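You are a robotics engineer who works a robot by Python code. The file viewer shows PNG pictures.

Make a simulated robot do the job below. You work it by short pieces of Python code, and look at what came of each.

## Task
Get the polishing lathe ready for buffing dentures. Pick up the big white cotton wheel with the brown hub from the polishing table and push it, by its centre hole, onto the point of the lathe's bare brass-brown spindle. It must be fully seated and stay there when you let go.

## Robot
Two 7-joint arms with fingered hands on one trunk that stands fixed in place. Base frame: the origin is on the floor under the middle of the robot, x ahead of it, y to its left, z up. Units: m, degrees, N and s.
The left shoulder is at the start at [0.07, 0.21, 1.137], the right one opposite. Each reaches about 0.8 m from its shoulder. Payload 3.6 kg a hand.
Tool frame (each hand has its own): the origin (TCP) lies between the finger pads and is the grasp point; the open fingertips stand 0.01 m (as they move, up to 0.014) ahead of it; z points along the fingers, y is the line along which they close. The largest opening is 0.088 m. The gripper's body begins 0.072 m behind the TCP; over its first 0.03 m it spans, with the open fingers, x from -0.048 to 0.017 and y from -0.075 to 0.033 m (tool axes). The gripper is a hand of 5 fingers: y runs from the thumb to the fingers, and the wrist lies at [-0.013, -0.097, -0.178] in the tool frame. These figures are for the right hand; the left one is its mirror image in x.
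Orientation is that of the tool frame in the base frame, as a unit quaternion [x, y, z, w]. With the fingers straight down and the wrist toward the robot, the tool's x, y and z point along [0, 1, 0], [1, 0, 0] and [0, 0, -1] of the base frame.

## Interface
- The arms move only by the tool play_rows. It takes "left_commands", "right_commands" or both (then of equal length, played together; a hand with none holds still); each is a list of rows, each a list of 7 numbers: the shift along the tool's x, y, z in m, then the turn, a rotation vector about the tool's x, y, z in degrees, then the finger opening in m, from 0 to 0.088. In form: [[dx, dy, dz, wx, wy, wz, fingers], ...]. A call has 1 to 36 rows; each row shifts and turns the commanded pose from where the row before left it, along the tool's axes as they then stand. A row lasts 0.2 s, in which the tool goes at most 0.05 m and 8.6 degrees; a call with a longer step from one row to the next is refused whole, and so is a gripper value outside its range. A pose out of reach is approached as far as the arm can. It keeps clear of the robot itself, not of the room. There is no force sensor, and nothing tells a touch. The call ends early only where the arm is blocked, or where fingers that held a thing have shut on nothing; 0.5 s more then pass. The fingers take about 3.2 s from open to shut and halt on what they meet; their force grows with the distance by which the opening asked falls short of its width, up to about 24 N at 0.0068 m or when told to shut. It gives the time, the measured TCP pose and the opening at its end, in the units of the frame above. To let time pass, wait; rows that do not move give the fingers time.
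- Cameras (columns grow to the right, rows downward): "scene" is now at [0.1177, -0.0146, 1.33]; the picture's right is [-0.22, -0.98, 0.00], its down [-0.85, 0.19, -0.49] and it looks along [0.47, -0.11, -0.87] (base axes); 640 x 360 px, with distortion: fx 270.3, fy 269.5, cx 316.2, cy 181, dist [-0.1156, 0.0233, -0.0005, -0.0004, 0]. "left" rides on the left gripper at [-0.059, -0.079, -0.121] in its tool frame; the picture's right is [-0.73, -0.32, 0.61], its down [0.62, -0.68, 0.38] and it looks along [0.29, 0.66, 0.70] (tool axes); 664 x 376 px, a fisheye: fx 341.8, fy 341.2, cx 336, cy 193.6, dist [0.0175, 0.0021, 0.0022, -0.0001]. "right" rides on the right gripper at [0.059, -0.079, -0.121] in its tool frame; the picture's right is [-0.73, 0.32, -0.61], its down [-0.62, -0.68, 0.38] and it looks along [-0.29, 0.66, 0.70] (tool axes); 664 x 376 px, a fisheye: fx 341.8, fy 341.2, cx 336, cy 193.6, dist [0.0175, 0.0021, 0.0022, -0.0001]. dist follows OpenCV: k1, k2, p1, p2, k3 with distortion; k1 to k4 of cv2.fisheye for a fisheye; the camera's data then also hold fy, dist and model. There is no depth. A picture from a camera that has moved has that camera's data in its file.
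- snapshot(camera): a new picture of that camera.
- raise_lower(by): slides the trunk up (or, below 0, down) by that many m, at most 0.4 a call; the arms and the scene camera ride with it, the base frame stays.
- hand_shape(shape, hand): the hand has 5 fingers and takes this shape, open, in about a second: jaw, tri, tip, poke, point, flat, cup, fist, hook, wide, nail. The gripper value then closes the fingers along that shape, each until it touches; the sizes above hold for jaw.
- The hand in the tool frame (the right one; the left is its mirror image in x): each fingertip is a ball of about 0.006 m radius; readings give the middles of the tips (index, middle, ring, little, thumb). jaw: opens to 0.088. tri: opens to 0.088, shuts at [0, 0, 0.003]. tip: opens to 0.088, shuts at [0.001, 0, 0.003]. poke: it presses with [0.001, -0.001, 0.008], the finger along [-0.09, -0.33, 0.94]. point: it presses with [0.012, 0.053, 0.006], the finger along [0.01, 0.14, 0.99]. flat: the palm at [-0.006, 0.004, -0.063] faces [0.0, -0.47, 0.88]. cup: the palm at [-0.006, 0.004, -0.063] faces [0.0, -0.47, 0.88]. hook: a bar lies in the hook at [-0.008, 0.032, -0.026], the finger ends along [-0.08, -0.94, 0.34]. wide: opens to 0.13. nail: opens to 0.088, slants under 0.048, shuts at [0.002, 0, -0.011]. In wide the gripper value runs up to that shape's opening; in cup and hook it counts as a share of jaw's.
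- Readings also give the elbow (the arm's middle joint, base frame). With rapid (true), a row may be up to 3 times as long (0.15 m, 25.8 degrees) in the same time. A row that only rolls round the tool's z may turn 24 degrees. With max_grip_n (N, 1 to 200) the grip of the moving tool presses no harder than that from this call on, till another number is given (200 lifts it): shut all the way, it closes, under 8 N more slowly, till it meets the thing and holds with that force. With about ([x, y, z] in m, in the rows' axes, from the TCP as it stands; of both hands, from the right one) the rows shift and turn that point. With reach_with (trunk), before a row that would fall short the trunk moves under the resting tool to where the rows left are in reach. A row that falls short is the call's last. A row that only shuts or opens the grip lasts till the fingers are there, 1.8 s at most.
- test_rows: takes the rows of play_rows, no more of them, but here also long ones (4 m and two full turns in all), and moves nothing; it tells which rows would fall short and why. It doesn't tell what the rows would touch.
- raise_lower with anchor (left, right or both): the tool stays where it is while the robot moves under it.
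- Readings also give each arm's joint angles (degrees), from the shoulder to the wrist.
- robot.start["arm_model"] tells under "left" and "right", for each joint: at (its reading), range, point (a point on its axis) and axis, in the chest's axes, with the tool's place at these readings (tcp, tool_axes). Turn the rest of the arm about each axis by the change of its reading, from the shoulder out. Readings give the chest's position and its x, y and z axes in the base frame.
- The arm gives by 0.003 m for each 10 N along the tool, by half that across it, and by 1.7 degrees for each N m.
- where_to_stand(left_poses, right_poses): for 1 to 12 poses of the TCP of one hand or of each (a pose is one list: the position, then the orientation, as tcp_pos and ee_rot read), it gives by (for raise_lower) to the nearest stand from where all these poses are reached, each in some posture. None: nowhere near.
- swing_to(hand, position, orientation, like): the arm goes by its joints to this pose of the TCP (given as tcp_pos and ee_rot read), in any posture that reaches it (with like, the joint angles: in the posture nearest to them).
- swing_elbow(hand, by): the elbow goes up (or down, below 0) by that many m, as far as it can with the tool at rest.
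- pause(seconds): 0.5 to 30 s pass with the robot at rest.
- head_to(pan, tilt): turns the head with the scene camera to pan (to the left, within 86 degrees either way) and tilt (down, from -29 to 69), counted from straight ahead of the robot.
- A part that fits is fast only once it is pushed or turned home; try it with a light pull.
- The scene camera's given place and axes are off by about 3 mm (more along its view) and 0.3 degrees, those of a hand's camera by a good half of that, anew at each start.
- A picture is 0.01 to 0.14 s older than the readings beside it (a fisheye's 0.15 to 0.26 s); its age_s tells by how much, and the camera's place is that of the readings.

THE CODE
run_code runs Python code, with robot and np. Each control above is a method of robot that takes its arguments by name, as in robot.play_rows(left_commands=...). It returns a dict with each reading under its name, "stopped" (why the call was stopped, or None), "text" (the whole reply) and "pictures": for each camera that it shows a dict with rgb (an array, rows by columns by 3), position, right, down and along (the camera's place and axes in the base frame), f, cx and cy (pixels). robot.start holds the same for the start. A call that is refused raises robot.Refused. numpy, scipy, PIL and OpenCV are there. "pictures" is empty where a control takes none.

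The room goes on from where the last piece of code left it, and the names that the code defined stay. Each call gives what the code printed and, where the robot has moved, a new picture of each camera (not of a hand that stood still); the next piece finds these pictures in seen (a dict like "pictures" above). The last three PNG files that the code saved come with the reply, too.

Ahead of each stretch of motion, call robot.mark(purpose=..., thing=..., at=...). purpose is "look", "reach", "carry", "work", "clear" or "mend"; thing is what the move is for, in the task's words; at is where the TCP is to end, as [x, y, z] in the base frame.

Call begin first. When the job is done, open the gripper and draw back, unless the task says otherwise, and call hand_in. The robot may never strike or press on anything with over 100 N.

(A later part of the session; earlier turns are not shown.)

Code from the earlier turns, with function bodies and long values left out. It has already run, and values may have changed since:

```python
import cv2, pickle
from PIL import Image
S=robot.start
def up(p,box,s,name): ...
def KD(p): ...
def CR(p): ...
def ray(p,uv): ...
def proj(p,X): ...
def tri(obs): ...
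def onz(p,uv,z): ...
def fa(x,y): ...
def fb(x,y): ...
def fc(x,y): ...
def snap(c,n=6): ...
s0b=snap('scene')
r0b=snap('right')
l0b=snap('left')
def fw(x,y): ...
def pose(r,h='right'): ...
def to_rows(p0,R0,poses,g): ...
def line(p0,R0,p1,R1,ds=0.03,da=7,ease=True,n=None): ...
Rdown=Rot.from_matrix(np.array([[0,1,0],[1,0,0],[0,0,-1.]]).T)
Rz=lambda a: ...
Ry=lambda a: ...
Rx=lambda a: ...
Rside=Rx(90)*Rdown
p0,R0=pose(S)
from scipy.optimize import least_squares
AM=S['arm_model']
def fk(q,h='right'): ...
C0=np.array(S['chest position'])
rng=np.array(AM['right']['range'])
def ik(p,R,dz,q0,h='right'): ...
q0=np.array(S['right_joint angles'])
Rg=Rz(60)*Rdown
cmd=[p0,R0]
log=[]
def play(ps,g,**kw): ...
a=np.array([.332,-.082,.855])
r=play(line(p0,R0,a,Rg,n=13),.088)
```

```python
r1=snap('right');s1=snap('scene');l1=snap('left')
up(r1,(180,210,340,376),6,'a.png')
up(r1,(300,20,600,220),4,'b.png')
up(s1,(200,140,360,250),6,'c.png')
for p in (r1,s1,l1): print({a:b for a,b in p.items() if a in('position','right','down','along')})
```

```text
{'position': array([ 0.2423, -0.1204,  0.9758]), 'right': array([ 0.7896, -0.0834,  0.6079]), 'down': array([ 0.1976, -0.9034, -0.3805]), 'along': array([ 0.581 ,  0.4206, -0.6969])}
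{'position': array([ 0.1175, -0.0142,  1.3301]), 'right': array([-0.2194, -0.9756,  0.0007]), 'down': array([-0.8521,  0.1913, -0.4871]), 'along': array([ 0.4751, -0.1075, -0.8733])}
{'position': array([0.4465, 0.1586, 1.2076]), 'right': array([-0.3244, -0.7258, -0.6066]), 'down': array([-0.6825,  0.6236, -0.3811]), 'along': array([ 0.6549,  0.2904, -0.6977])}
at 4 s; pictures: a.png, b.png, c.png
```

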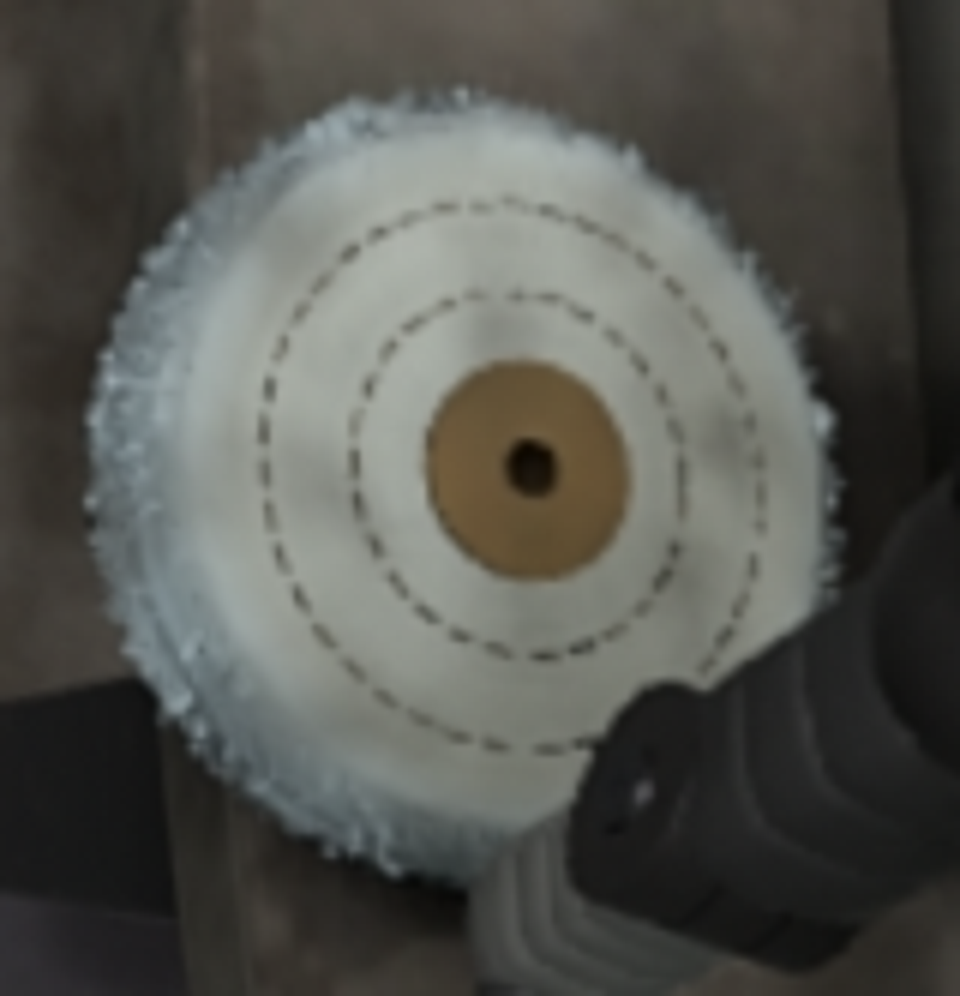

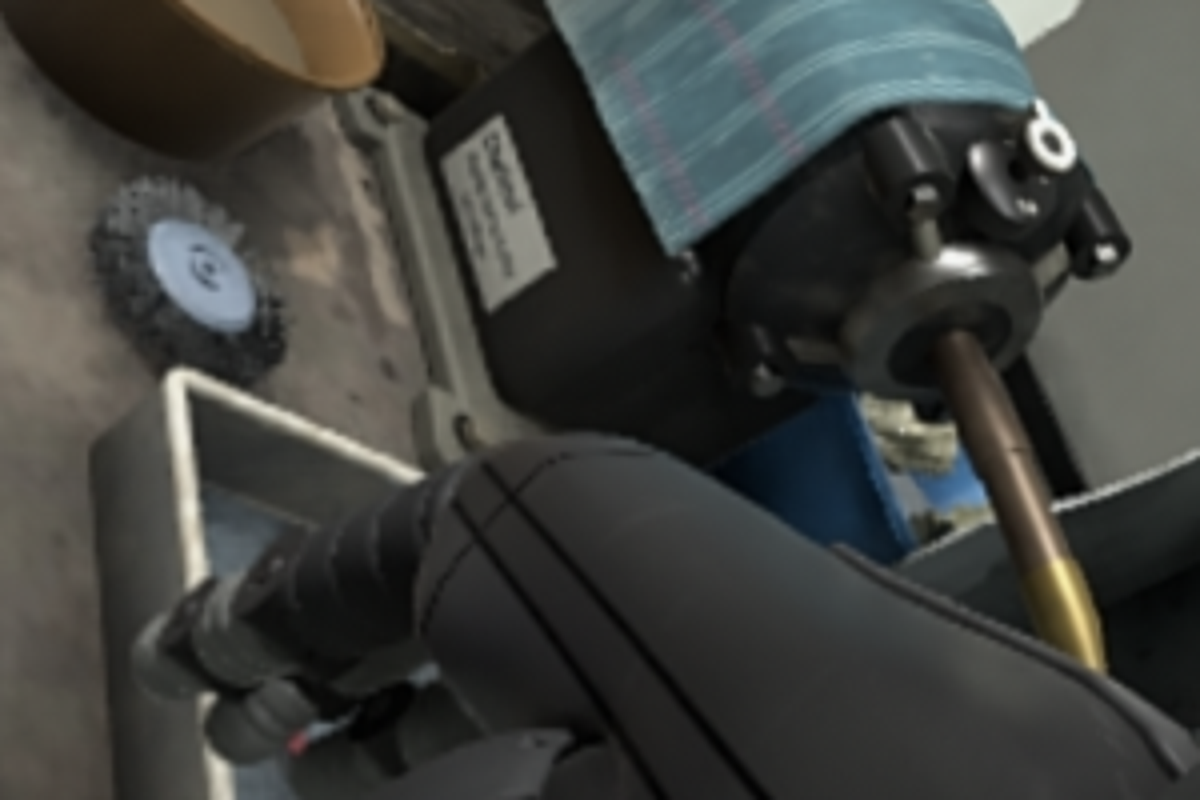

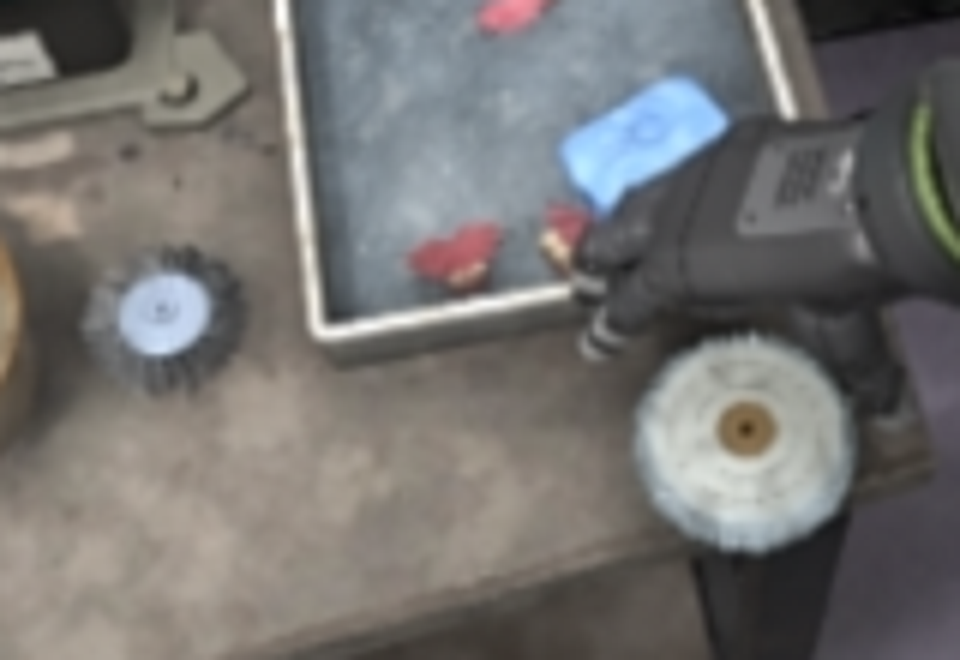

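```python
def F(x0,y0,s): return lambda x,y:(x0+(x+.5)/s-.5,y0+(y+.5)/s-.5)
ga=F(180,210,6);gb=F(300,20,4)
V={'s0':s0b,'r0':r0b,'l0':l0b,'r1':r1,'s1':s1,'l1':l1}
OB={'tip':{'s0':fa(493,353),'r0':fb(282,313),'l0':fc(677,206)},
'trayR':{'s0':fa(708,718),'r0':fb(110,990),'r1':(371,357)},
'trayL':{'s0':fa(373,781),'r1':gb(177,377)},
'brush':{'s0':fa(267,767),'l0':fc(629,998),'r1':gb(208,268)},
'bolt':{'s0':fa(279,619),'l0':fc(495,757),'r1':gb(470,430)},
'bolt2':{'s0':fa(45,664),'l0':fc(194,978),'r1':gb(381,104)},
'ring':{'s0':fa(190,371),'l0':fc(435,497),'r1':gb(1050,140)},
'hole':{'s0':fw(412,378),'r1':ga(531,467)},
'hoodR':{'s0':fa(612,392),'r0':fb(517,487),'l0':fc(660,186)},
'tooth':{'s0':fa(523,543),'r0':fb(224,551),'l0':fc(728,453)},
'soap':{'s0':fa(591,648),'r0':fb(113,755)}}
def sheet(items,name,h=12,s=8,cols=6):
    tiles=[]
    for lab,p,uv in items:
        M=np.array([[1/s,0,uv[0]-h],[0,1/s,uv[1]-h]])
        t=cv2.warpAffine(p['rgb'],M,(2*h*s,2*h*s),flags=cv2.INTER_CUBIC|cv2.WARP_INVERSE_MAP)
        c=h*s
        for d in ((1,0),(-1,0),(0,1),(0,-1)): cv2.line(t,(c+d[0]*6,c+d[1]*6),(c+d[0]*16,c+d[1]*16),(255,0,0),1)
        cv2.putText(t,lab,(3,14),0,.5,(0,255,0),1);tiles.append(t)
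    while len(tiles)%cols: tiles.append(np.zeros_like(tiles[0]))
    Image.fromarray(np.vstack([np.hstack(tiles[i:i+cols]) for i in range(0,len(tiles),cols)])).save(name)
sheet([(k+' '+v,V[v],uv) for k,o in OB.items() for v,uv in o.items()],'a.png')
for k,o in OB.items(): print(k,*tri([(V[v],uv) for v,uv in o.items()]))
```

```text
tip [ 0.5913 -0.0467  0.9196] [array([ 0.3, -1.8]), array([-0.5,  1.4]), array([-0. ,  3.1])]
trayR [ 0.3974 -0.1276  0.808 ] [array([ 1.4, -0.7]), array([0.7, 0.6]), array([-2.2, -6.4])]
trayL [0.4009 0.0627 0.8046] [array([ 0.1, -0.4]), array([-1.1, -0.4])]
brush [0.4278 0.1195 0.7933] [array([ 1.5, -0.3]), array([-1.6,  0.6]), array([-0.4, -1.8])]
bolt [0.5318 0.1083 0.7905] [array([ 0.8, -0.5]), array([-0.9,  2.2]), array([0.5, 0.1])]
bolt2 [0.5317 0.2554 0.7904] [array([ 0.3, -0.3]), array([-0.4,  1.2]), array([0.1, 0.3])]
ring [0.5508 0.1012 0.9742] [array([ 0.8, -1.4]), array([-0.2,  3.4]), array([-0.7, -0.3])]
hole [ 0.3404 -0.0823  0.7805] [array([ 0.1, -0.6]), array([-2.1, -0.6])]
hoodR [ 0.662  -0.1297  0.8091] [array([ 0.9, -1.9]), array([-1.5,  1.5]), array([-0.9,  2.4])]
tooth [ 0.5578 -0.05    0.7926] [array([ 1.3, -1.7]), array([-0.9,  0.5]), array([-1.1,  3.3])]
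soap [ 0.466  -0.0718  0.7925] [array([0.1, 0. ]), array([-0. , -0.1])]
at 4 s; pictures: a.png
```

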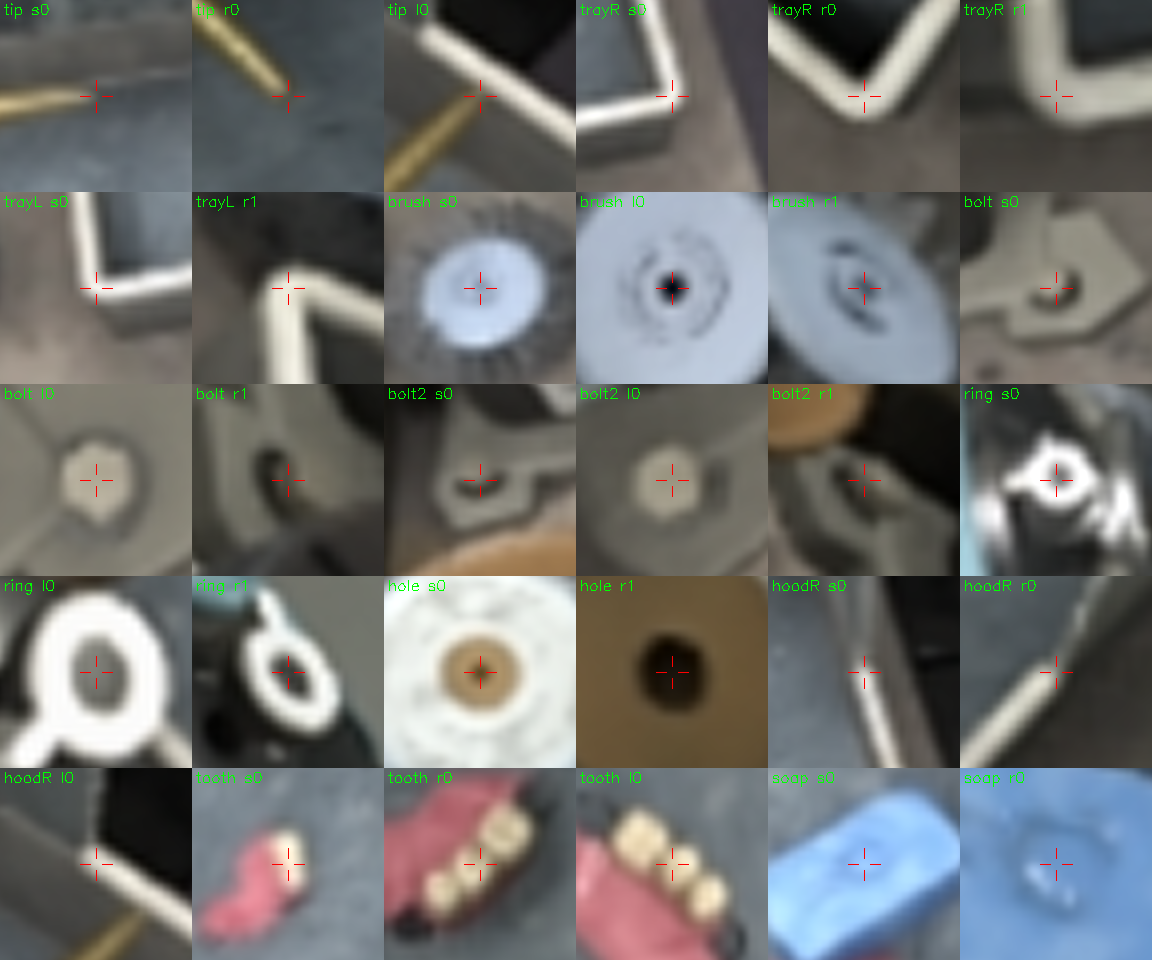

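```python
OB['trayR']['r1']=(371.3,357.3);OB['hoodR']['l0']=(619.7,60.5);OB['ring']['l0']=(545.2,165.7)
def adj(p,m,e=None):
    R=CR(p);U,_,Vt=np.linalg.svd(R);R=U@Vt
    if e is not None: m=m+e
    q=dict(p);q['position']=np.array(p['position'])+R@m[:3]/1000
    R2=R@cv2.Rodrigues(np.radians(m[3:]))[0];q['right'],q['down'],q['along']=R2.T
    return q
def BA(OB,V,sig={},verbose=True):
    names=list(OB);views=sorted({v for o in OB.values() for v in o})
    X0=np.array([tri([(V[v],uv) for v,uv in OB[k].items()])[0] for k in names])
    ms={'s':np.array([2,2,4,.3,.3,.3]),'r':np.array([1.3,1.3,2.2,.18,.18,.18]),'l':np.array([1.3,1.3,2.2,.18,.18,.18])}
    es=np.array([.3,.3,.3,.05,.05,.05])
    def unpack(x):
        M={c:x[6*i:6*i+6]*ms[c] for i,c in enumerate('srl')}
        W={v:adj(V[v],M[v[0]],x[18+6*i:24+6*i]*es) for i,v in enumerate(views)}
        return M,W,X0+x[18+6*len(views):].reshape(-1,3)/1000
    def f(x):
        M,W,X=unpack(x);res=[x[:18+6*len(views)]]
        for k,Xk in zip(names,X):
            for v,uv in OB[k].items(): res.append((proj(W[v],Xk)[0]-uv)/sig.get(k,.5))
        return np.concatenate(res)
    s=least_squares(f,np.zeros(18+6*len(views)+3*len(names)),loss='soft_l1',f_scale=2,diff_step=None)
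    M,W,X=unpack(s.x)
    if verbose:
        print(M)
        for k,Xk in zip(names,X): print(k,Xk,{v:(proj(W[v],Xk)[0]-uv).round(1).tolist() for v,uv in OB[k].items()})
    return M,W,dict(zip(names,X))
M,W,X=BA(OB,V,{'hole':.25,'hoodR':1,'soap':1,'bolt':.8,'bolt2':.8})
w=W['r1']
zt=X['hole'][2]
print('tray bottom left', [ (z,onz(w,gb(92,452),z)) for z in (.77,.775,.78)])
print('table edge',[onz(w,u,.778) for u in (ga(200,60),ga(235,950),(213,100))])
for z in (zt,zt-.007):
    pts=np.array([onz(w,ga(*u),z) for u in [(450,98),(300,135),(150,270),(92,450),(120,630),(240,790),(420,880),(835,560),(825,420),(740,260),(610,145)]])
    A=np.c_[2*pts[:,:2],np.ones(len(pts))];c=np.linalg.lstsq(A,(pts[:,:2]**2).sum(1),rcond=None)[0]
    print(z,c[:2],np.sqrt(c[2]+c[0]**2+c[1]**2),np.linalg.norm(pts[:,:2]-X['hole'][:2],axis=1))
```

```text
{'s': array([ 1.2001, -0.9588, -4.6312,  0.3776,  0.2858, -0.3028]), 'r': array([ 1.3852, -0.4336,  2.8067,  0.0074,  0.2058, -0.0711]), 'l': array([ 0.2376,  0.1594,  3.6382, -0.0225, -0.1156, -0.0799])}
tip [ 0.5965 -0.0482  0.9175] {'s0': [-0.4, 0.2], 'r0': [0.1, 0.0], 'l0': [0.1, -0.1]}
trayR [ 0.4008 -0.1304  0.8093] {'s0': [0.2, -0.1], 'r0': [0.2, 0.2], 'r1': [-0.0, -0.3]}
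trayL [0.4003 0.0584 0.8099] {'s0': [-0.0, 0.1], 'r1': [0.0, 0.0]}
brush [0.4308 0.1189 0.7934] {'s0': [0.2, 0.1], 'l0': [-0.1, -0.6], 'r1': [-0.3, -0.5]}
bolt [0.5346 0.1083 0.7914] {'s0': [-0.5, 0.3], 'l0': [0.0, 0.8], 'r1': [0.8, 0.7]}
bolt2 [0.534  0.2548 0.7917] {'s0': [-0.6, 0.0], 'l0': [0.2, 0.3], 'r1': [0.3, 0.5]}
ring [0.5532 0.1016 0.9751] {'s0': [-0.0, -0.1], 'l0': [-0.0, 0.1], 'r1': [0.1, 0.1]}
hole [ 0.3346 -0.0851  0.8008] {'s0': [0.0, -0.0], 'r1': [-0.0, -0.0]}
hoodR [ 0.668  -0.1329  0.808 ] {'s0': [0.2, -0.5], 'r0': [-0.3, 0.3], 'l0': [-0.3, -0.1]}
tooth [ 0.563  -0.0529  0.7897] {'s0': [0.7, -0.3], 'r0': [-0.1, -0.1], 'l0': [-0.1, 0.2]}
soap [ 0.4688 -0.0767  0.7968] {'s0': [0.0, 0.0], 'r0': [-0.0, -0.0]}
tray bottom left [(0.77, array([0.4079, 0.0662, 0.77  ])), (0.775, array([0.4039, 0.0617, 0.775 ])), (0.78, array([0.3999, 0.0572, 0.78  ]))]
table edge [array([ 0.3075, -0.0404,  0.778 ]), array([ 0.3118, -0.1311,  0.778 ]), array([0.2985, 0.054 , 0.778 ])]
0.8007902209789635 [ 0.331  -0.0873] 0.03870618210134723 [0.0371 0.0383 0.0409 0.0429 0.0437 0.0426 0.0409 0.0356 0.0354 0.0344
 0.0355]
0.7937902209789635 [ 0.3344 -0.086 ] 0.040262406721288044 [0.0393 0.0388 0.0398 0.041  0.0416 0.0409 0.0402 0.0403 0.0406 0.0394
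 0.0393]
at 4 s; pictures: none, as the robot has not moved
```

```python
ctr=np.array([.3346,-.0853,.79])
b=ctr-Rg.apply([-.004,0,0]);b[2]=.792
robot.mark(purpose='reach',thing='big white cotton wheel',at=b.tolist())
b1=b+[-.0008,0,.026]
r=play(line(*cmd,b1,Rg,n=3),.088)
r2=snap('right');V['r2']=r2
up(r2,(190,150,400,376),5,'a.png')
up(r2,(300,0,640,220),4,'b.png')
```

```text
stopped None t 4.8 pos [ 0.3307 -0.084   0.818 ] err [ 0.0004 -0.0007 -0.    ] rot err [-0.251  -0.0514 -0.0178] gap 0.0876
[[0.0049, 0.0494, 0.0021], [-0.0083, 0.0503, 0.0028], [-0.0228, 0.05, -0.0001], [-0.0356, 0.0469, -0.0154], [0.0006, -0.0503, 0.0017]] [79.0, 55.9, -113.4, 139.2, -144.4, 43.9, -137.8] [0.2594, -0.4499, 1.0865] [0.0036, -0.0004, 1.1374]
at 5 s; pictures: scene, right, a.png, b.png
```

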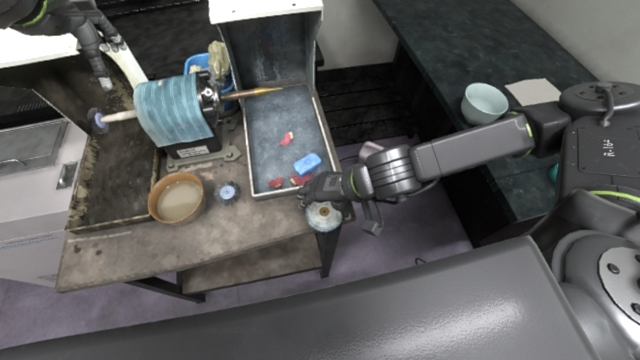

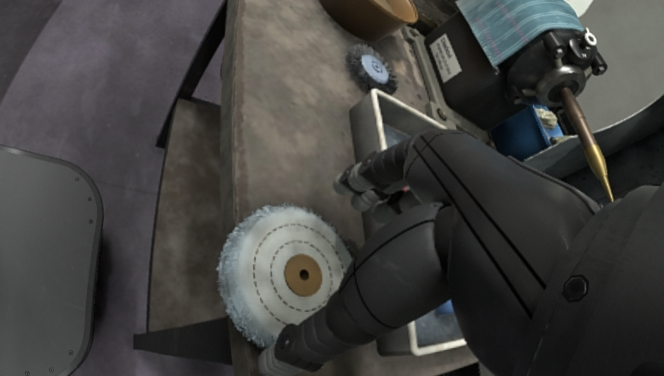

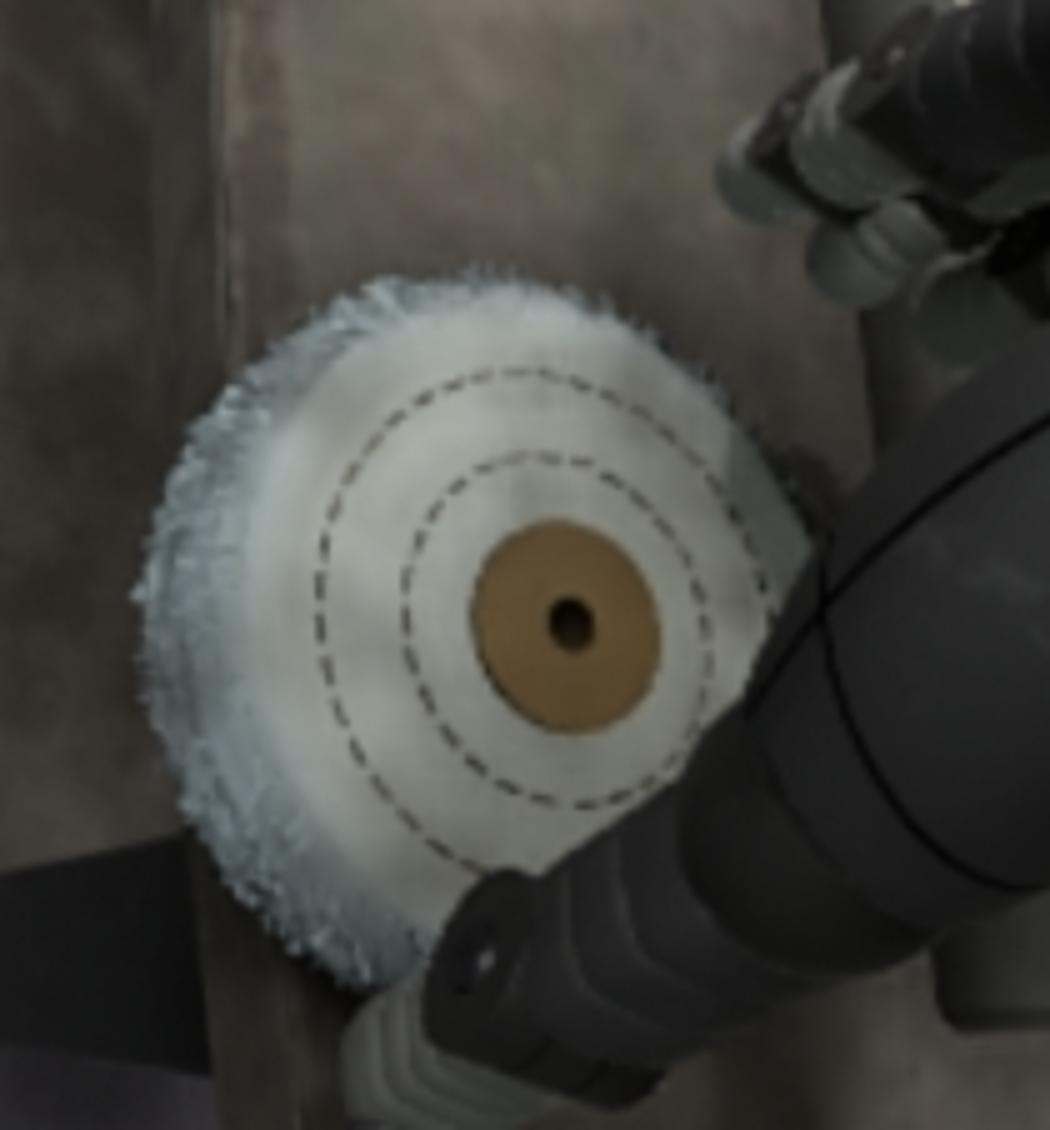

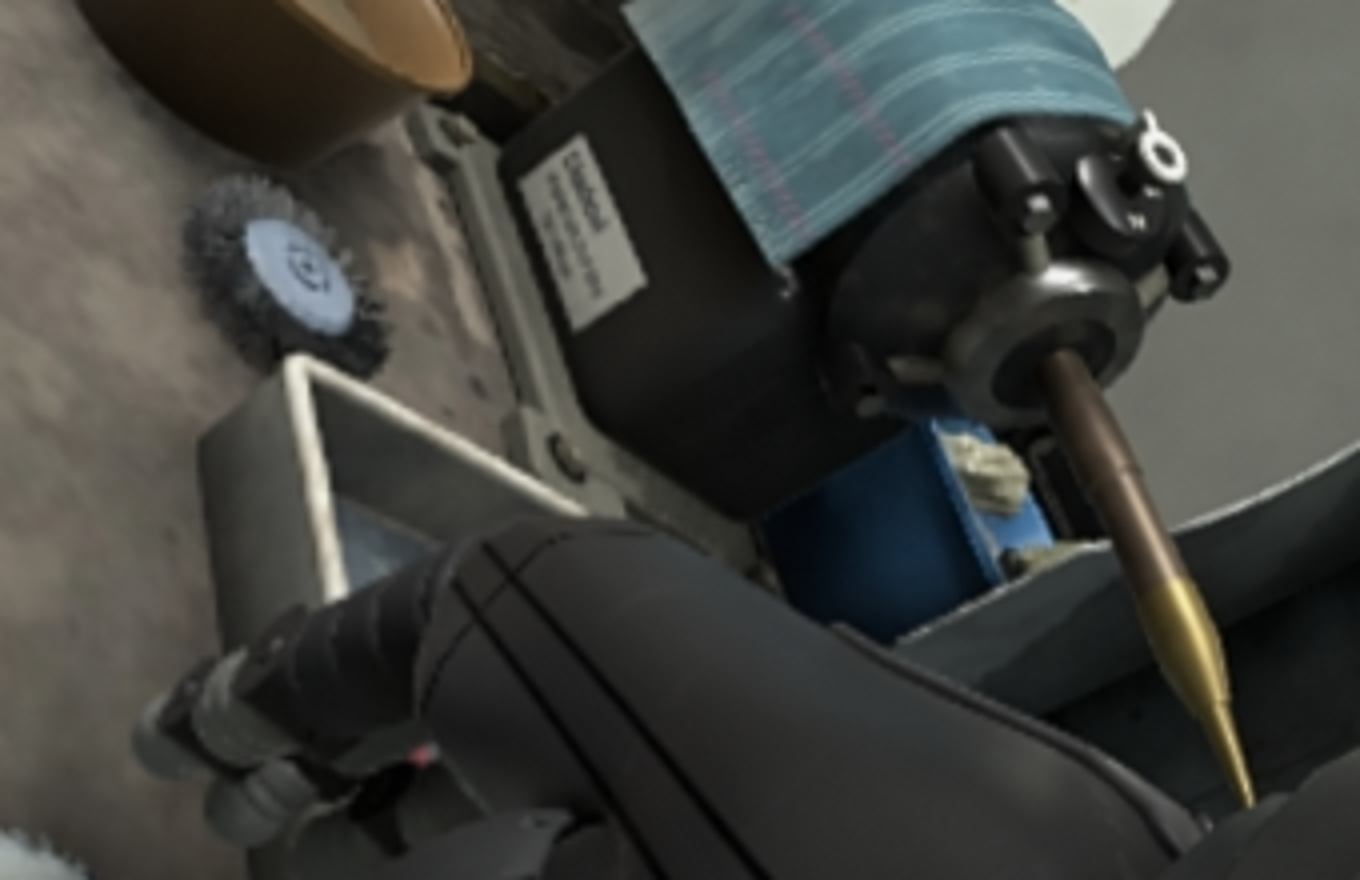

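```python
ha=F(190,150,5);hb=F(300,0,4)
OB['hole']['r2']=ha(571,624);OB['trayL']['r2']=hb(297,365);OB['brush']['r2']=hb(310,267);OB['ring']['r2']=hb(1162,156);OB['bolt']['r2']=hb(576,453)
SIG={'hole':.25,'hoodR':1,'soap':1,'bolt':.8,'bolt2':.8}
M,W,X=BA(OB,V,SIG)
def hubedge(p,c,rmin,rmax,n=72):
    im=p['rgb'].astype(np.float32);g=im[...,2]
    from scipy.ndimage import map_coordinates,gaussian_filter1d
    out=[]
    for a in np.linspace(0,2*np.pi,n,endpoint=False):
        rr=np.arange(rmin,rmax,.1);v=map_coordinates(g,[c[1]+rr*np.sin(a),c[0]+rr*np.cos(a)],order=3)
        d=gaussian_filter1d(v,5,order=1,mode='nearest');i=np.argmax(d);out.append((c[0]+rr[i]*np.cos(a),c[1]+rr[i]*np.sin(a)))
    return np.array(out)
def circ(pts):
    A=np.c_[2*pts[:,:2],np.ones(len(pts))];c=np.linalg.lstsq(A,(pts[:,:2]**2).sum(1),rcond=None)[0]
    rr=np.sqrt(c[2]+c[0]**2+c[1]**2);return c[:2],rr,np.std(np.linalg.norm(pts[:,:2]-c[:2],axis=1))
for v in('r1','r2'):
    e=hubedge(V[v],OB['hole'][v],12,27);print(v,circ(np.array([onz(W[v],u,X['hole'][2]) for u in e])))
    e=hubedge(V[v],OB['hole'][v],2,8);print(v,circ(np.array([onz(W[v],u,X['hole'][2]) for u in e])))
print([ (z,onz(W['r2'],hb(199,441),z)) for z in (.775,.78,.785)])
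p,R=pose(r);print('hole in tool',R.inv().apply(X['hole']-p))
print(proj(W['r2'],p+R.apply(r['right_fingertips'])),ha(765,178),ha(855,260),ha(960,315))
```

```text
{'s': array([ 0.4933, -0.8222, -3.9254,  0.354 ,  0.2393, -0.2043]), 'r': array([ 1.4297, -0.5912,  2.6431,  0.0468,  0.2144, -0.1074]), 'l': array([-0.0005,  0.308 ,  4.8359, -0.0289, -0.1453, -0.0438])}
tip [ 0.5973 -0.0474  0.9164] {'s0': [-0.4, 0.2], 'r0': [0.1, 0.0], 'l0': [0.1, -0.1]}
trayR [ 0.401  -0.1305  0.8084] {'s0': [0.7, -0.2], 'r0': [0.3, 0.3], 'r1': [-0.0, -0.5]}
trayL [0.4017 0.0604 0.8071] {'s0': [-0.2, 0.3], 'r1': [-0.3, 0.2], 'r2': [0.4, -0.1]}
brush [0.4316 0.1199 0.792 ] {'s0': [0.4, 0.2], 'l0': [-0.1, -0.6], 'r1': [-0.1, -0.3], 'r2': [-0.1, -0.2]}
bolt [0.5355 0.109  0.7912] {'s0': [-0.4, 0.1], 'l0': [0.1, 0.4], 'r1': [1.5, 0.5], 'r2': [-0.8, -0.1]}
bolt2 [0.5349 0.256  0.7905] {'s0': [-0.5, 0.2], 'l0': [0.1, 0.4], 'r1': [0.5, 0.6]}
ring [0.554  0.1024 0.9743] {'s0': [0.0, -0.1], 'l0': [-0.0, 0.1], 'r1': [-0.2, 0.3], 'r2': [0.3, -0.2]}
hole [ 0.3372 -0.0842  0.7944] {'s0': [-0.2, -0.1], 'r1': [-0.1, 0.1], 'r2': [0.1, -0.1]}
hoodR [ 0.6692 -0.1324  0.8063] {'s0': [0.3, -0.5], 'r0': [-0.4, 0.4], 'l0': [-0.4, -0.1]}
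tooth [ 0.5639 -0.0522  0.7882] {'s0': [0.8, -0.3], 'r0': [-0.0, -0.2], 'l0': [-0.0, 0.3]}
soap [ 0.4692 -0.0761  0.7952] {'s0': [0.3, 0.1], 'r0': [-0.0, -0.1]}
r1 (array([ 0.3371, -0.0844]), np.float64(0.01131543430796967), np.float64(0.00015930092768535488))
r1 (array([ 0.3373, -0.0842]), np.float64(0.0028272873112805603), np.float64(9.92397927222014e-05))
r2 (array([ 0.3368, -0.0844]), np.float64(0.011451718109897022), np.float64(0.00018540962155824832))
r2 (array([ 0.3372, -0.0842]), np.float64(0.002812083747261897), np.float64(6.859214957931906e-05))
[(0.775, array([0.4031, 0.0633, 0.775 ])), (0.78, array([0.3982, 0.0577, 0.78  ])), (0.785, array([0.3932, 0.0521, 0.785 ]))]
hole in tool [-0.0057  0.0032  0.0236]
[[343.1892 184.3667]
 [360.0588 198.8916]
 [381.3945 213.2967]
 [415.5422 221.7919]
 [271.4159 364.3516]] (342.6, 185.2) (360.6, 201.6) (381.6, 212.6)
at 5 s; pictures: none, as the robot has not moved
```

```python
b=cmd[0]+Rg.apply([-.0013,.0027,0]);b[2]=.7895
robot.mark(purpose='reach',thing='big white cotton wheel',at=b.tolist())
ps=[(b+[0,0,.021],Rg),(b+[0,0,.012],Rg),(b+[0,0,.004],Rg),(b,Rg)]
r=play(ps,.088)
r3=snap('right');V['r3']=r3
up(r3,(220,150,430,376),5,'a.png')
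up(r3,(324,0,664,220),4,'b.png')
```

```text
stopped None t 6.2 pos [ 0.3315 -0.0824  0.7893] err [-0.0013 -0.0008 -0.0002] rot err [-0.1403 -0.081  -0.0178] gap 0.0879
[[0.0053, 0.0506, 0.0022], [-0.0083, 0.0503, 0.0028], [-0.0228, 0.05, -0.0001], [-0.0356, 0.0469, -0.0154], [0.0001, -0.0511, 0.001]] [74.4, 54.3, -113.8, 135.3, -149.2, 41.9, -137.1] [0.2603, -0.4423, 1.0708] [0.0034, -0.0004, 1.1375]
at 6 s; pictures: scene, right, a.png, b.png
```

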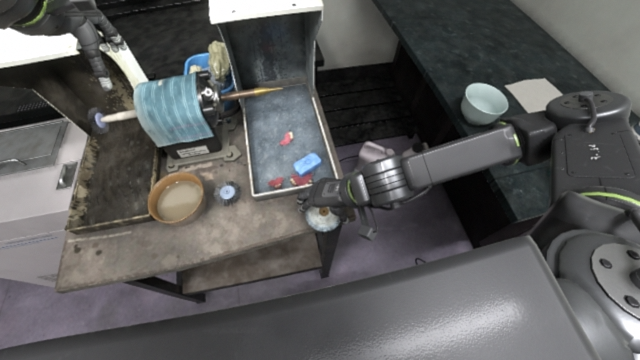

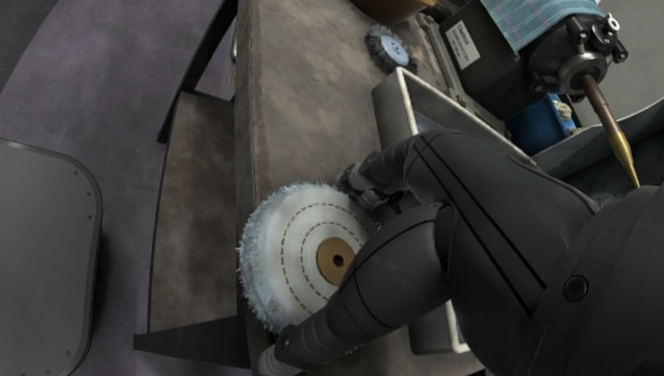

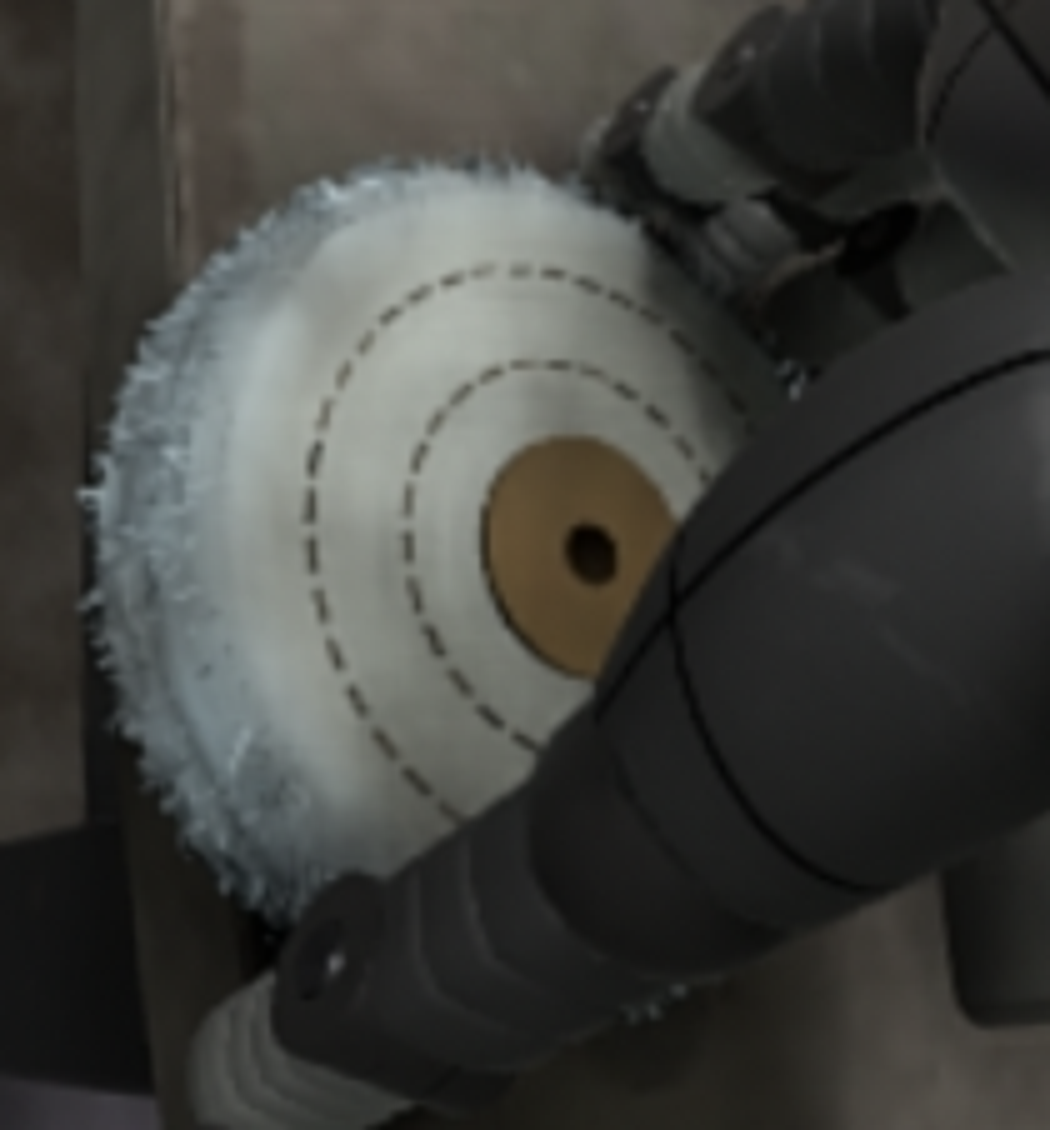

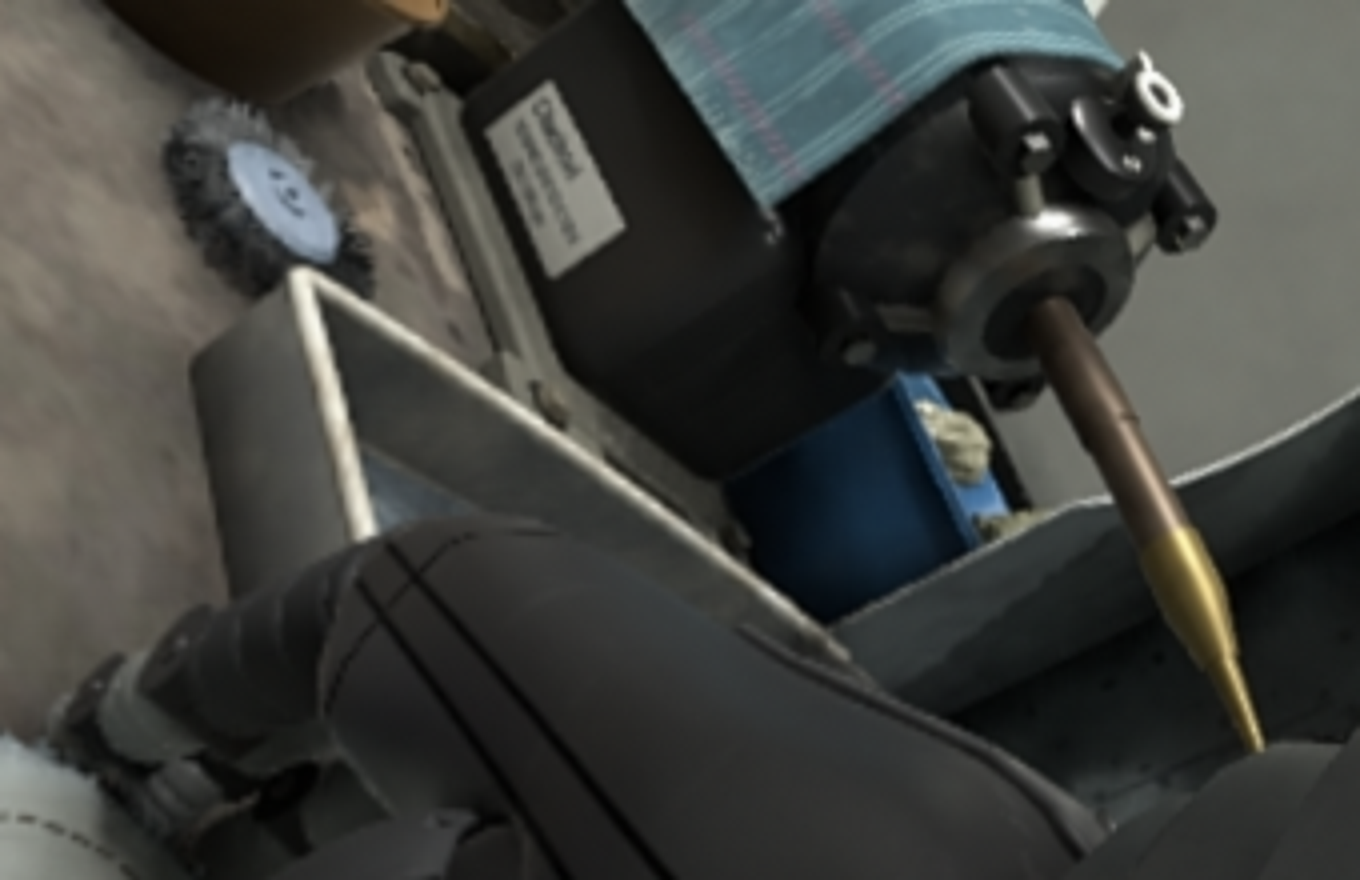

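```python
ia=F(220,150,5);ib=F(324,0,4)
print('pred',proj(adj(r3,M['r']),X['hole']),ia(591,553))
OB['hole']['r3']=ia(591,553);OB['trayL']['r3']=ib(301,276);OB['brush']['r3']=ib(289,194);OB['ring']['r3']=ib(1158,98)
M,W,X=BA(OB,V,SIG)
print([ (z,onz(W['r3'],ib(191,360),z)) for z in (.775,.78,.785)])
print(tri([(W['r3'],ib(191,360)),(W['r2'],hb(199,441)),(W['r1'],gb(92,452))]))
p,R=pose(r);print('hole in tool',R.inv().apply(X['hole']-p))
im=np.array(Image.open('a.png'))
def drawc(im,w,c,ax,rad,x0,y0,s,col):
    ax=np.array(ax,float);u=np.cross(ax,[.3,.5,.8]);u/=np.linalg.norm(u);v=np.cross(ax,u)
    t=np.linspace(0,2*np.pi,90);P=np.array(c)+rad*(np.outer(np.cos(t),u)+np.outer(np.sin(t),v))
    for q in (proj(w,P)-[x0,y0]+.5)*s-.5: cv2.circle(im,(int(round(q[0])),int(round(q[1]))),1,col,-1)
for dz,col in((0.001,(255,0,0)),(.009,(0,255,0)),(.017,(255,255,0))): drawc(im,W['r3'],X['hole']-[0,0,dz],[0,0,1],.041,220,150,5,col)
Image.fromarray(im).save('a.png')
```

```text
pred [[335.5799 264.7763]] (337.8, 260.2)
{'s': array([ 1.2038, -0.6963, -5.2169,  0.3469,  0.2509, -0.2642]), 'r': array([ 1.4461, -0.2013,  3.2524,  0.0776,  0.2047, -0.0409]), 'l': array([-0.2204,  0.2273,  4.637 , -0.0285, -0.1517, -0.0446])}
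tip [ 0.5976 -0.0477  0.9162] {'s0': [-0.5, 0.2], 'r0': [0.1, 0.0], 'l0': [0.1, -0.1]}
trayR [ 0.4013 -0.1302  0.8075] {'s0': [0.2, -0.2], 'r0': [0.2, 0.2], 'r1': [-0.0, -0.3]}
trayL [0.4008 0.0596 0.8079] {'s0': [-0.2, 0.2], 'r1': [-0.2, 0.1], 'r2': [0.1, -0.1], 'r3': [0.1, 0.1]}
brush [0.4316 0.1199 0.7916] {'s0': [0.2, 0.1], 'l0': [-0.1, -0.6], 'r1': [-0.2, -0.1], 'r2': [-0.7, 0.0], 'r3': [0.6, -0.3]}
bolt [0.5355 0.109  0.7911] {'s0': [-0.6, -0.0], 'l0': [0.2, 0.5], 'r1': [1.7, 0.5], 'r2': [-0.9, 0.0]}
bolt2 [0.535  0.2562 0.7902] {'s0': [-0.6, 0.0], 'l0': [0.1, 0.4], 'r1': [0.4, 0.6]}
ring [0.5545 0.1022 0.9737] {'s0': [0.1, -0.0], 'l0': [-0.1, 0.1], 'r1': [-0.1, 0.5], 'r2': [0.3, 0.1], 'r3': [-0.1, -0.6]}
hole [ 0.3343 -0.0848  0.7996] {'s0': [0.0, 0.0], 'r1': [-0.2, -0.1], 'r2': [0.2, -0.2], 'r3': [-0.1, 0.2]}
hoodR [ 0.6694 -0.1327  0.8063] {'s0': [0.1, -0.5], 'r0': [-0.3, 0.4], 'l0': [-0.3, -0.1]}
tooth [ 0.5641 -0.0524  0.788 ] {'s0': [0.6, -0.3], 'r0': [-0.1, -0.1], 'l0': [-0.1, 0.2]}
soap [ 0.4695 -0.0763  0.795 ] {'s0': [0.0, 0.0], 'r0': [-0.0, -0.0]}
[(0.775, array([0.4042, 0.0648, 0.775 ])), (0.78, array([0.3982, 0.058 , 0.78  ])), (0.785, array([0.3923, 0.0511, 0.785 ]))]
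(array([0.3975, 0.0564, 0.7811]), [array([0.6, 0.4]), array([0.1, 0.5]), array([-0.6, -0.8])])
hole in tool [-0.0037 -0.0006 -0.0103]
at 6 s; pictures: a.png
```

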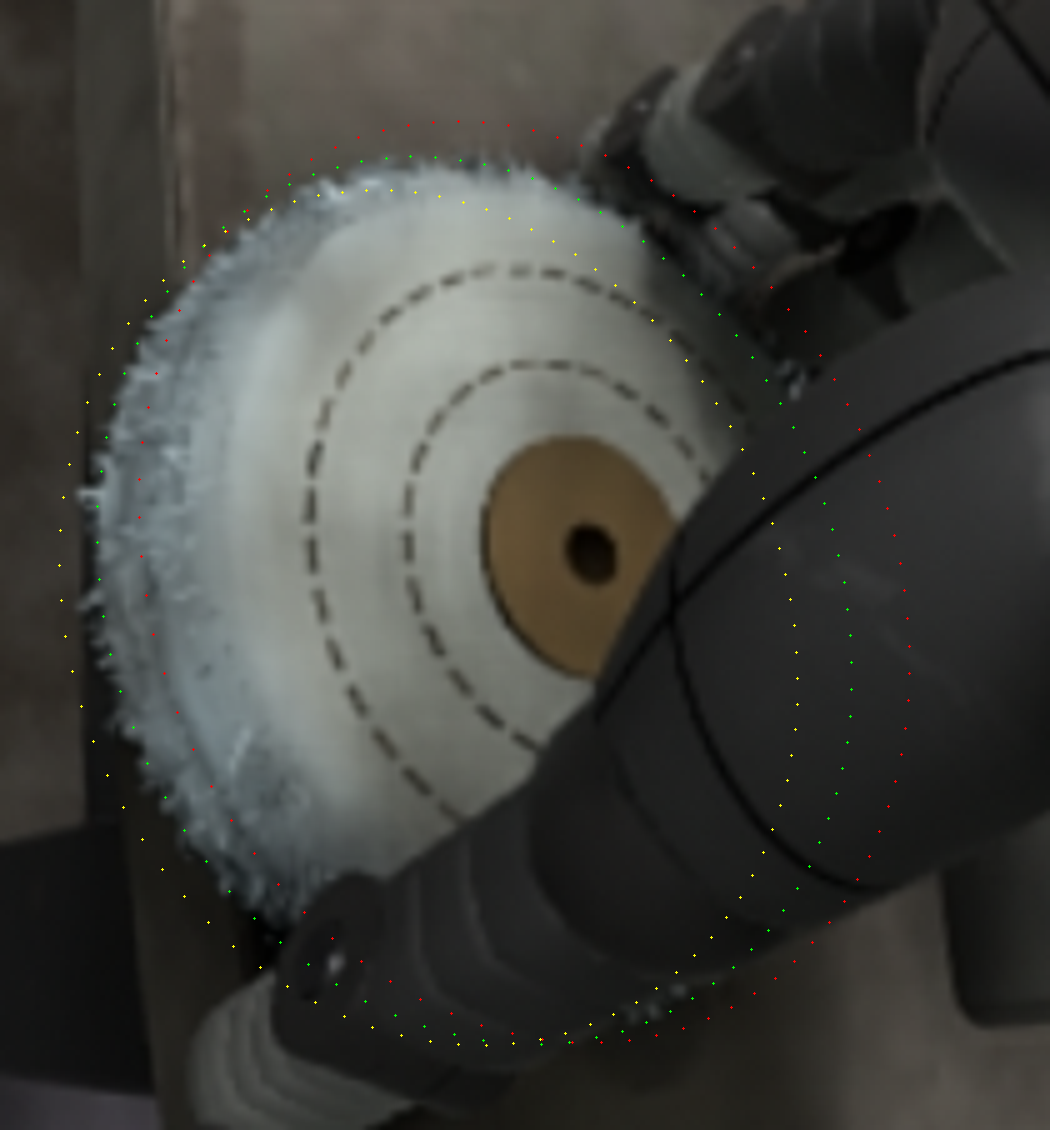

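```python
b=cmd[0]+[0,0,.0015]
robot.mark(purpose='reach',thing='big white cotton wheel',at=b.tolist())
r=play([(b,Rg),(b,Rg)],[.084,0.0])
r4=snap('right');V['r4']=r4
up(r4,(220,150,430,376),5,'a.png')
```

```text
stopped None t 7.0 pos [ 0.3335 -0.0822  0.793 ] err [ 0.0007 -0.0006  0.002 ] rot err [ 0.      0.     -0.0178] gap 0.0801
[[0.007, 0.0483, 0.0029], [-0.0102, 0.045, 0.0046], [-0.0232, 0.0433, 0.0006], [-0.0356, 0.0436, -0.0126], [0.0002, -0.0429, 0.0026]] [74.8, 54.5, -113.7, 135.5, -148.8, 41.8, -137.3] [0.262, -0.4438, 1.074] [0.0034, -0.0005, 1.1375]
at 7 s; pictures: scene, right, a.png
```

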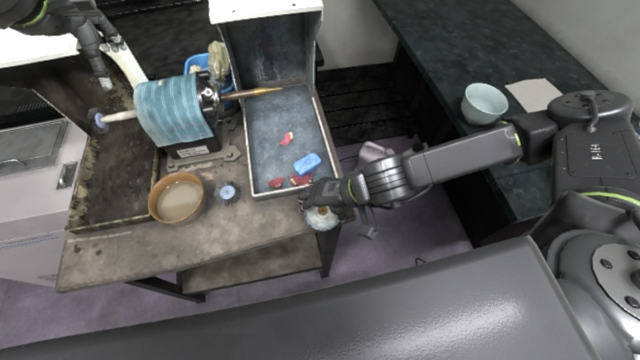

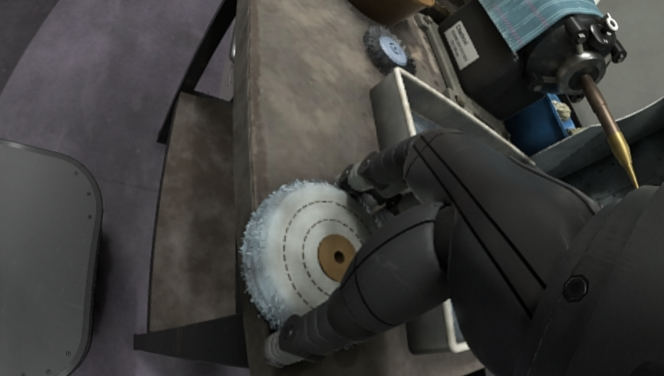

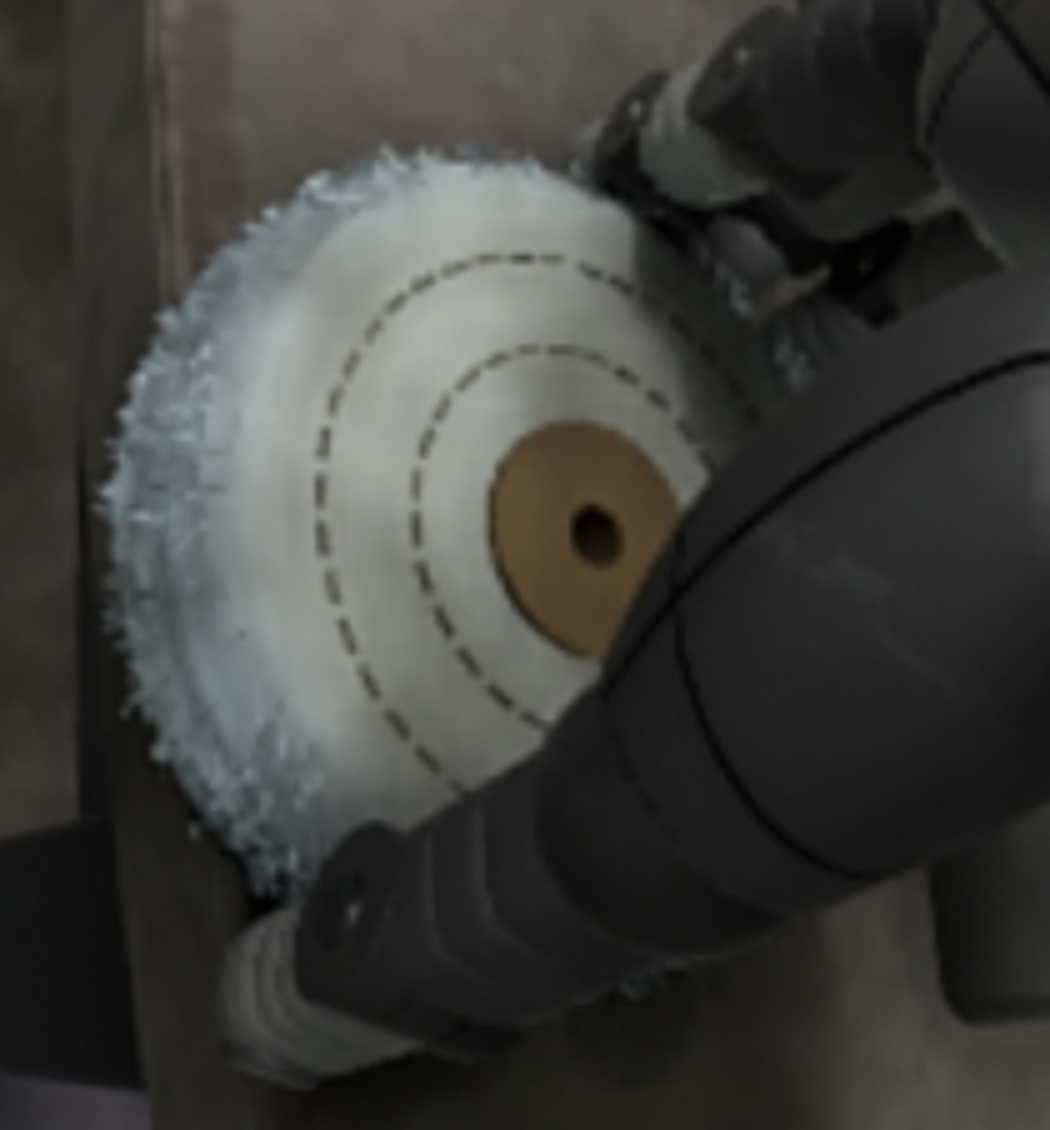

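```python
from scipy.ndimage import map_coordinates,gaussian_filter1d
def strip(w,T,ax,s0=-.01,s1=.13,hw=.016,res=.000125):
    ax=np.array(ax,float);ax/=np.linalg.norm(ax)
    n=np.cross(ax,T-w['position']);n/=np.linalg.norm(n)
    ss=np.arange(s0,s1,res);tt=np.arange(-hw,hw+res/2,res)
    G=T+ss[None,:,None]*ax+tt[:,None,None]*n
    uv=proj(w,G.reshape(-1,3)).reshape(len(tt),len(ss),2).astype(np.float32)
    return cv2.remap(w['rgb'],uv[...,0],uv[...,1],cv2.INTER_CUBIC),ss,tt,n
def strips(ws,T,ax,name,**k):
    ims=[]
    for lab,w in ws.items():
        im,ss,tt,n=strip(w,T,ax,**k);im=im.copy();c=len(tt)//2
        im[c,::6]=(255,0,0)
        for s in np.arange(np.ceil(ss[0]*100)/100,ss[-1],.01):
            j=np.argmin(abs(ss-s));im[:8,j]=(0,255,0)
            cv2.putText(im,str(int(round(s*1000))),(j+2,20),0,.4,(0,255,0),1)
        cv2.putText(im,lab+' down='+str(n.round(2)),(3,len(tt)-6),0,.5,(0,255,0),1);ims.append(im)
    Image.fromarray(np.vstack(ims)).save(name)
T=X['tip'].copy();AX=np.array([0,1.,0])
strips({v:W[v] for v in('s0','r0','l0','r2','r3')},T,AX,'a.png')
```

```text
at 7 s; pictures: a.png
```

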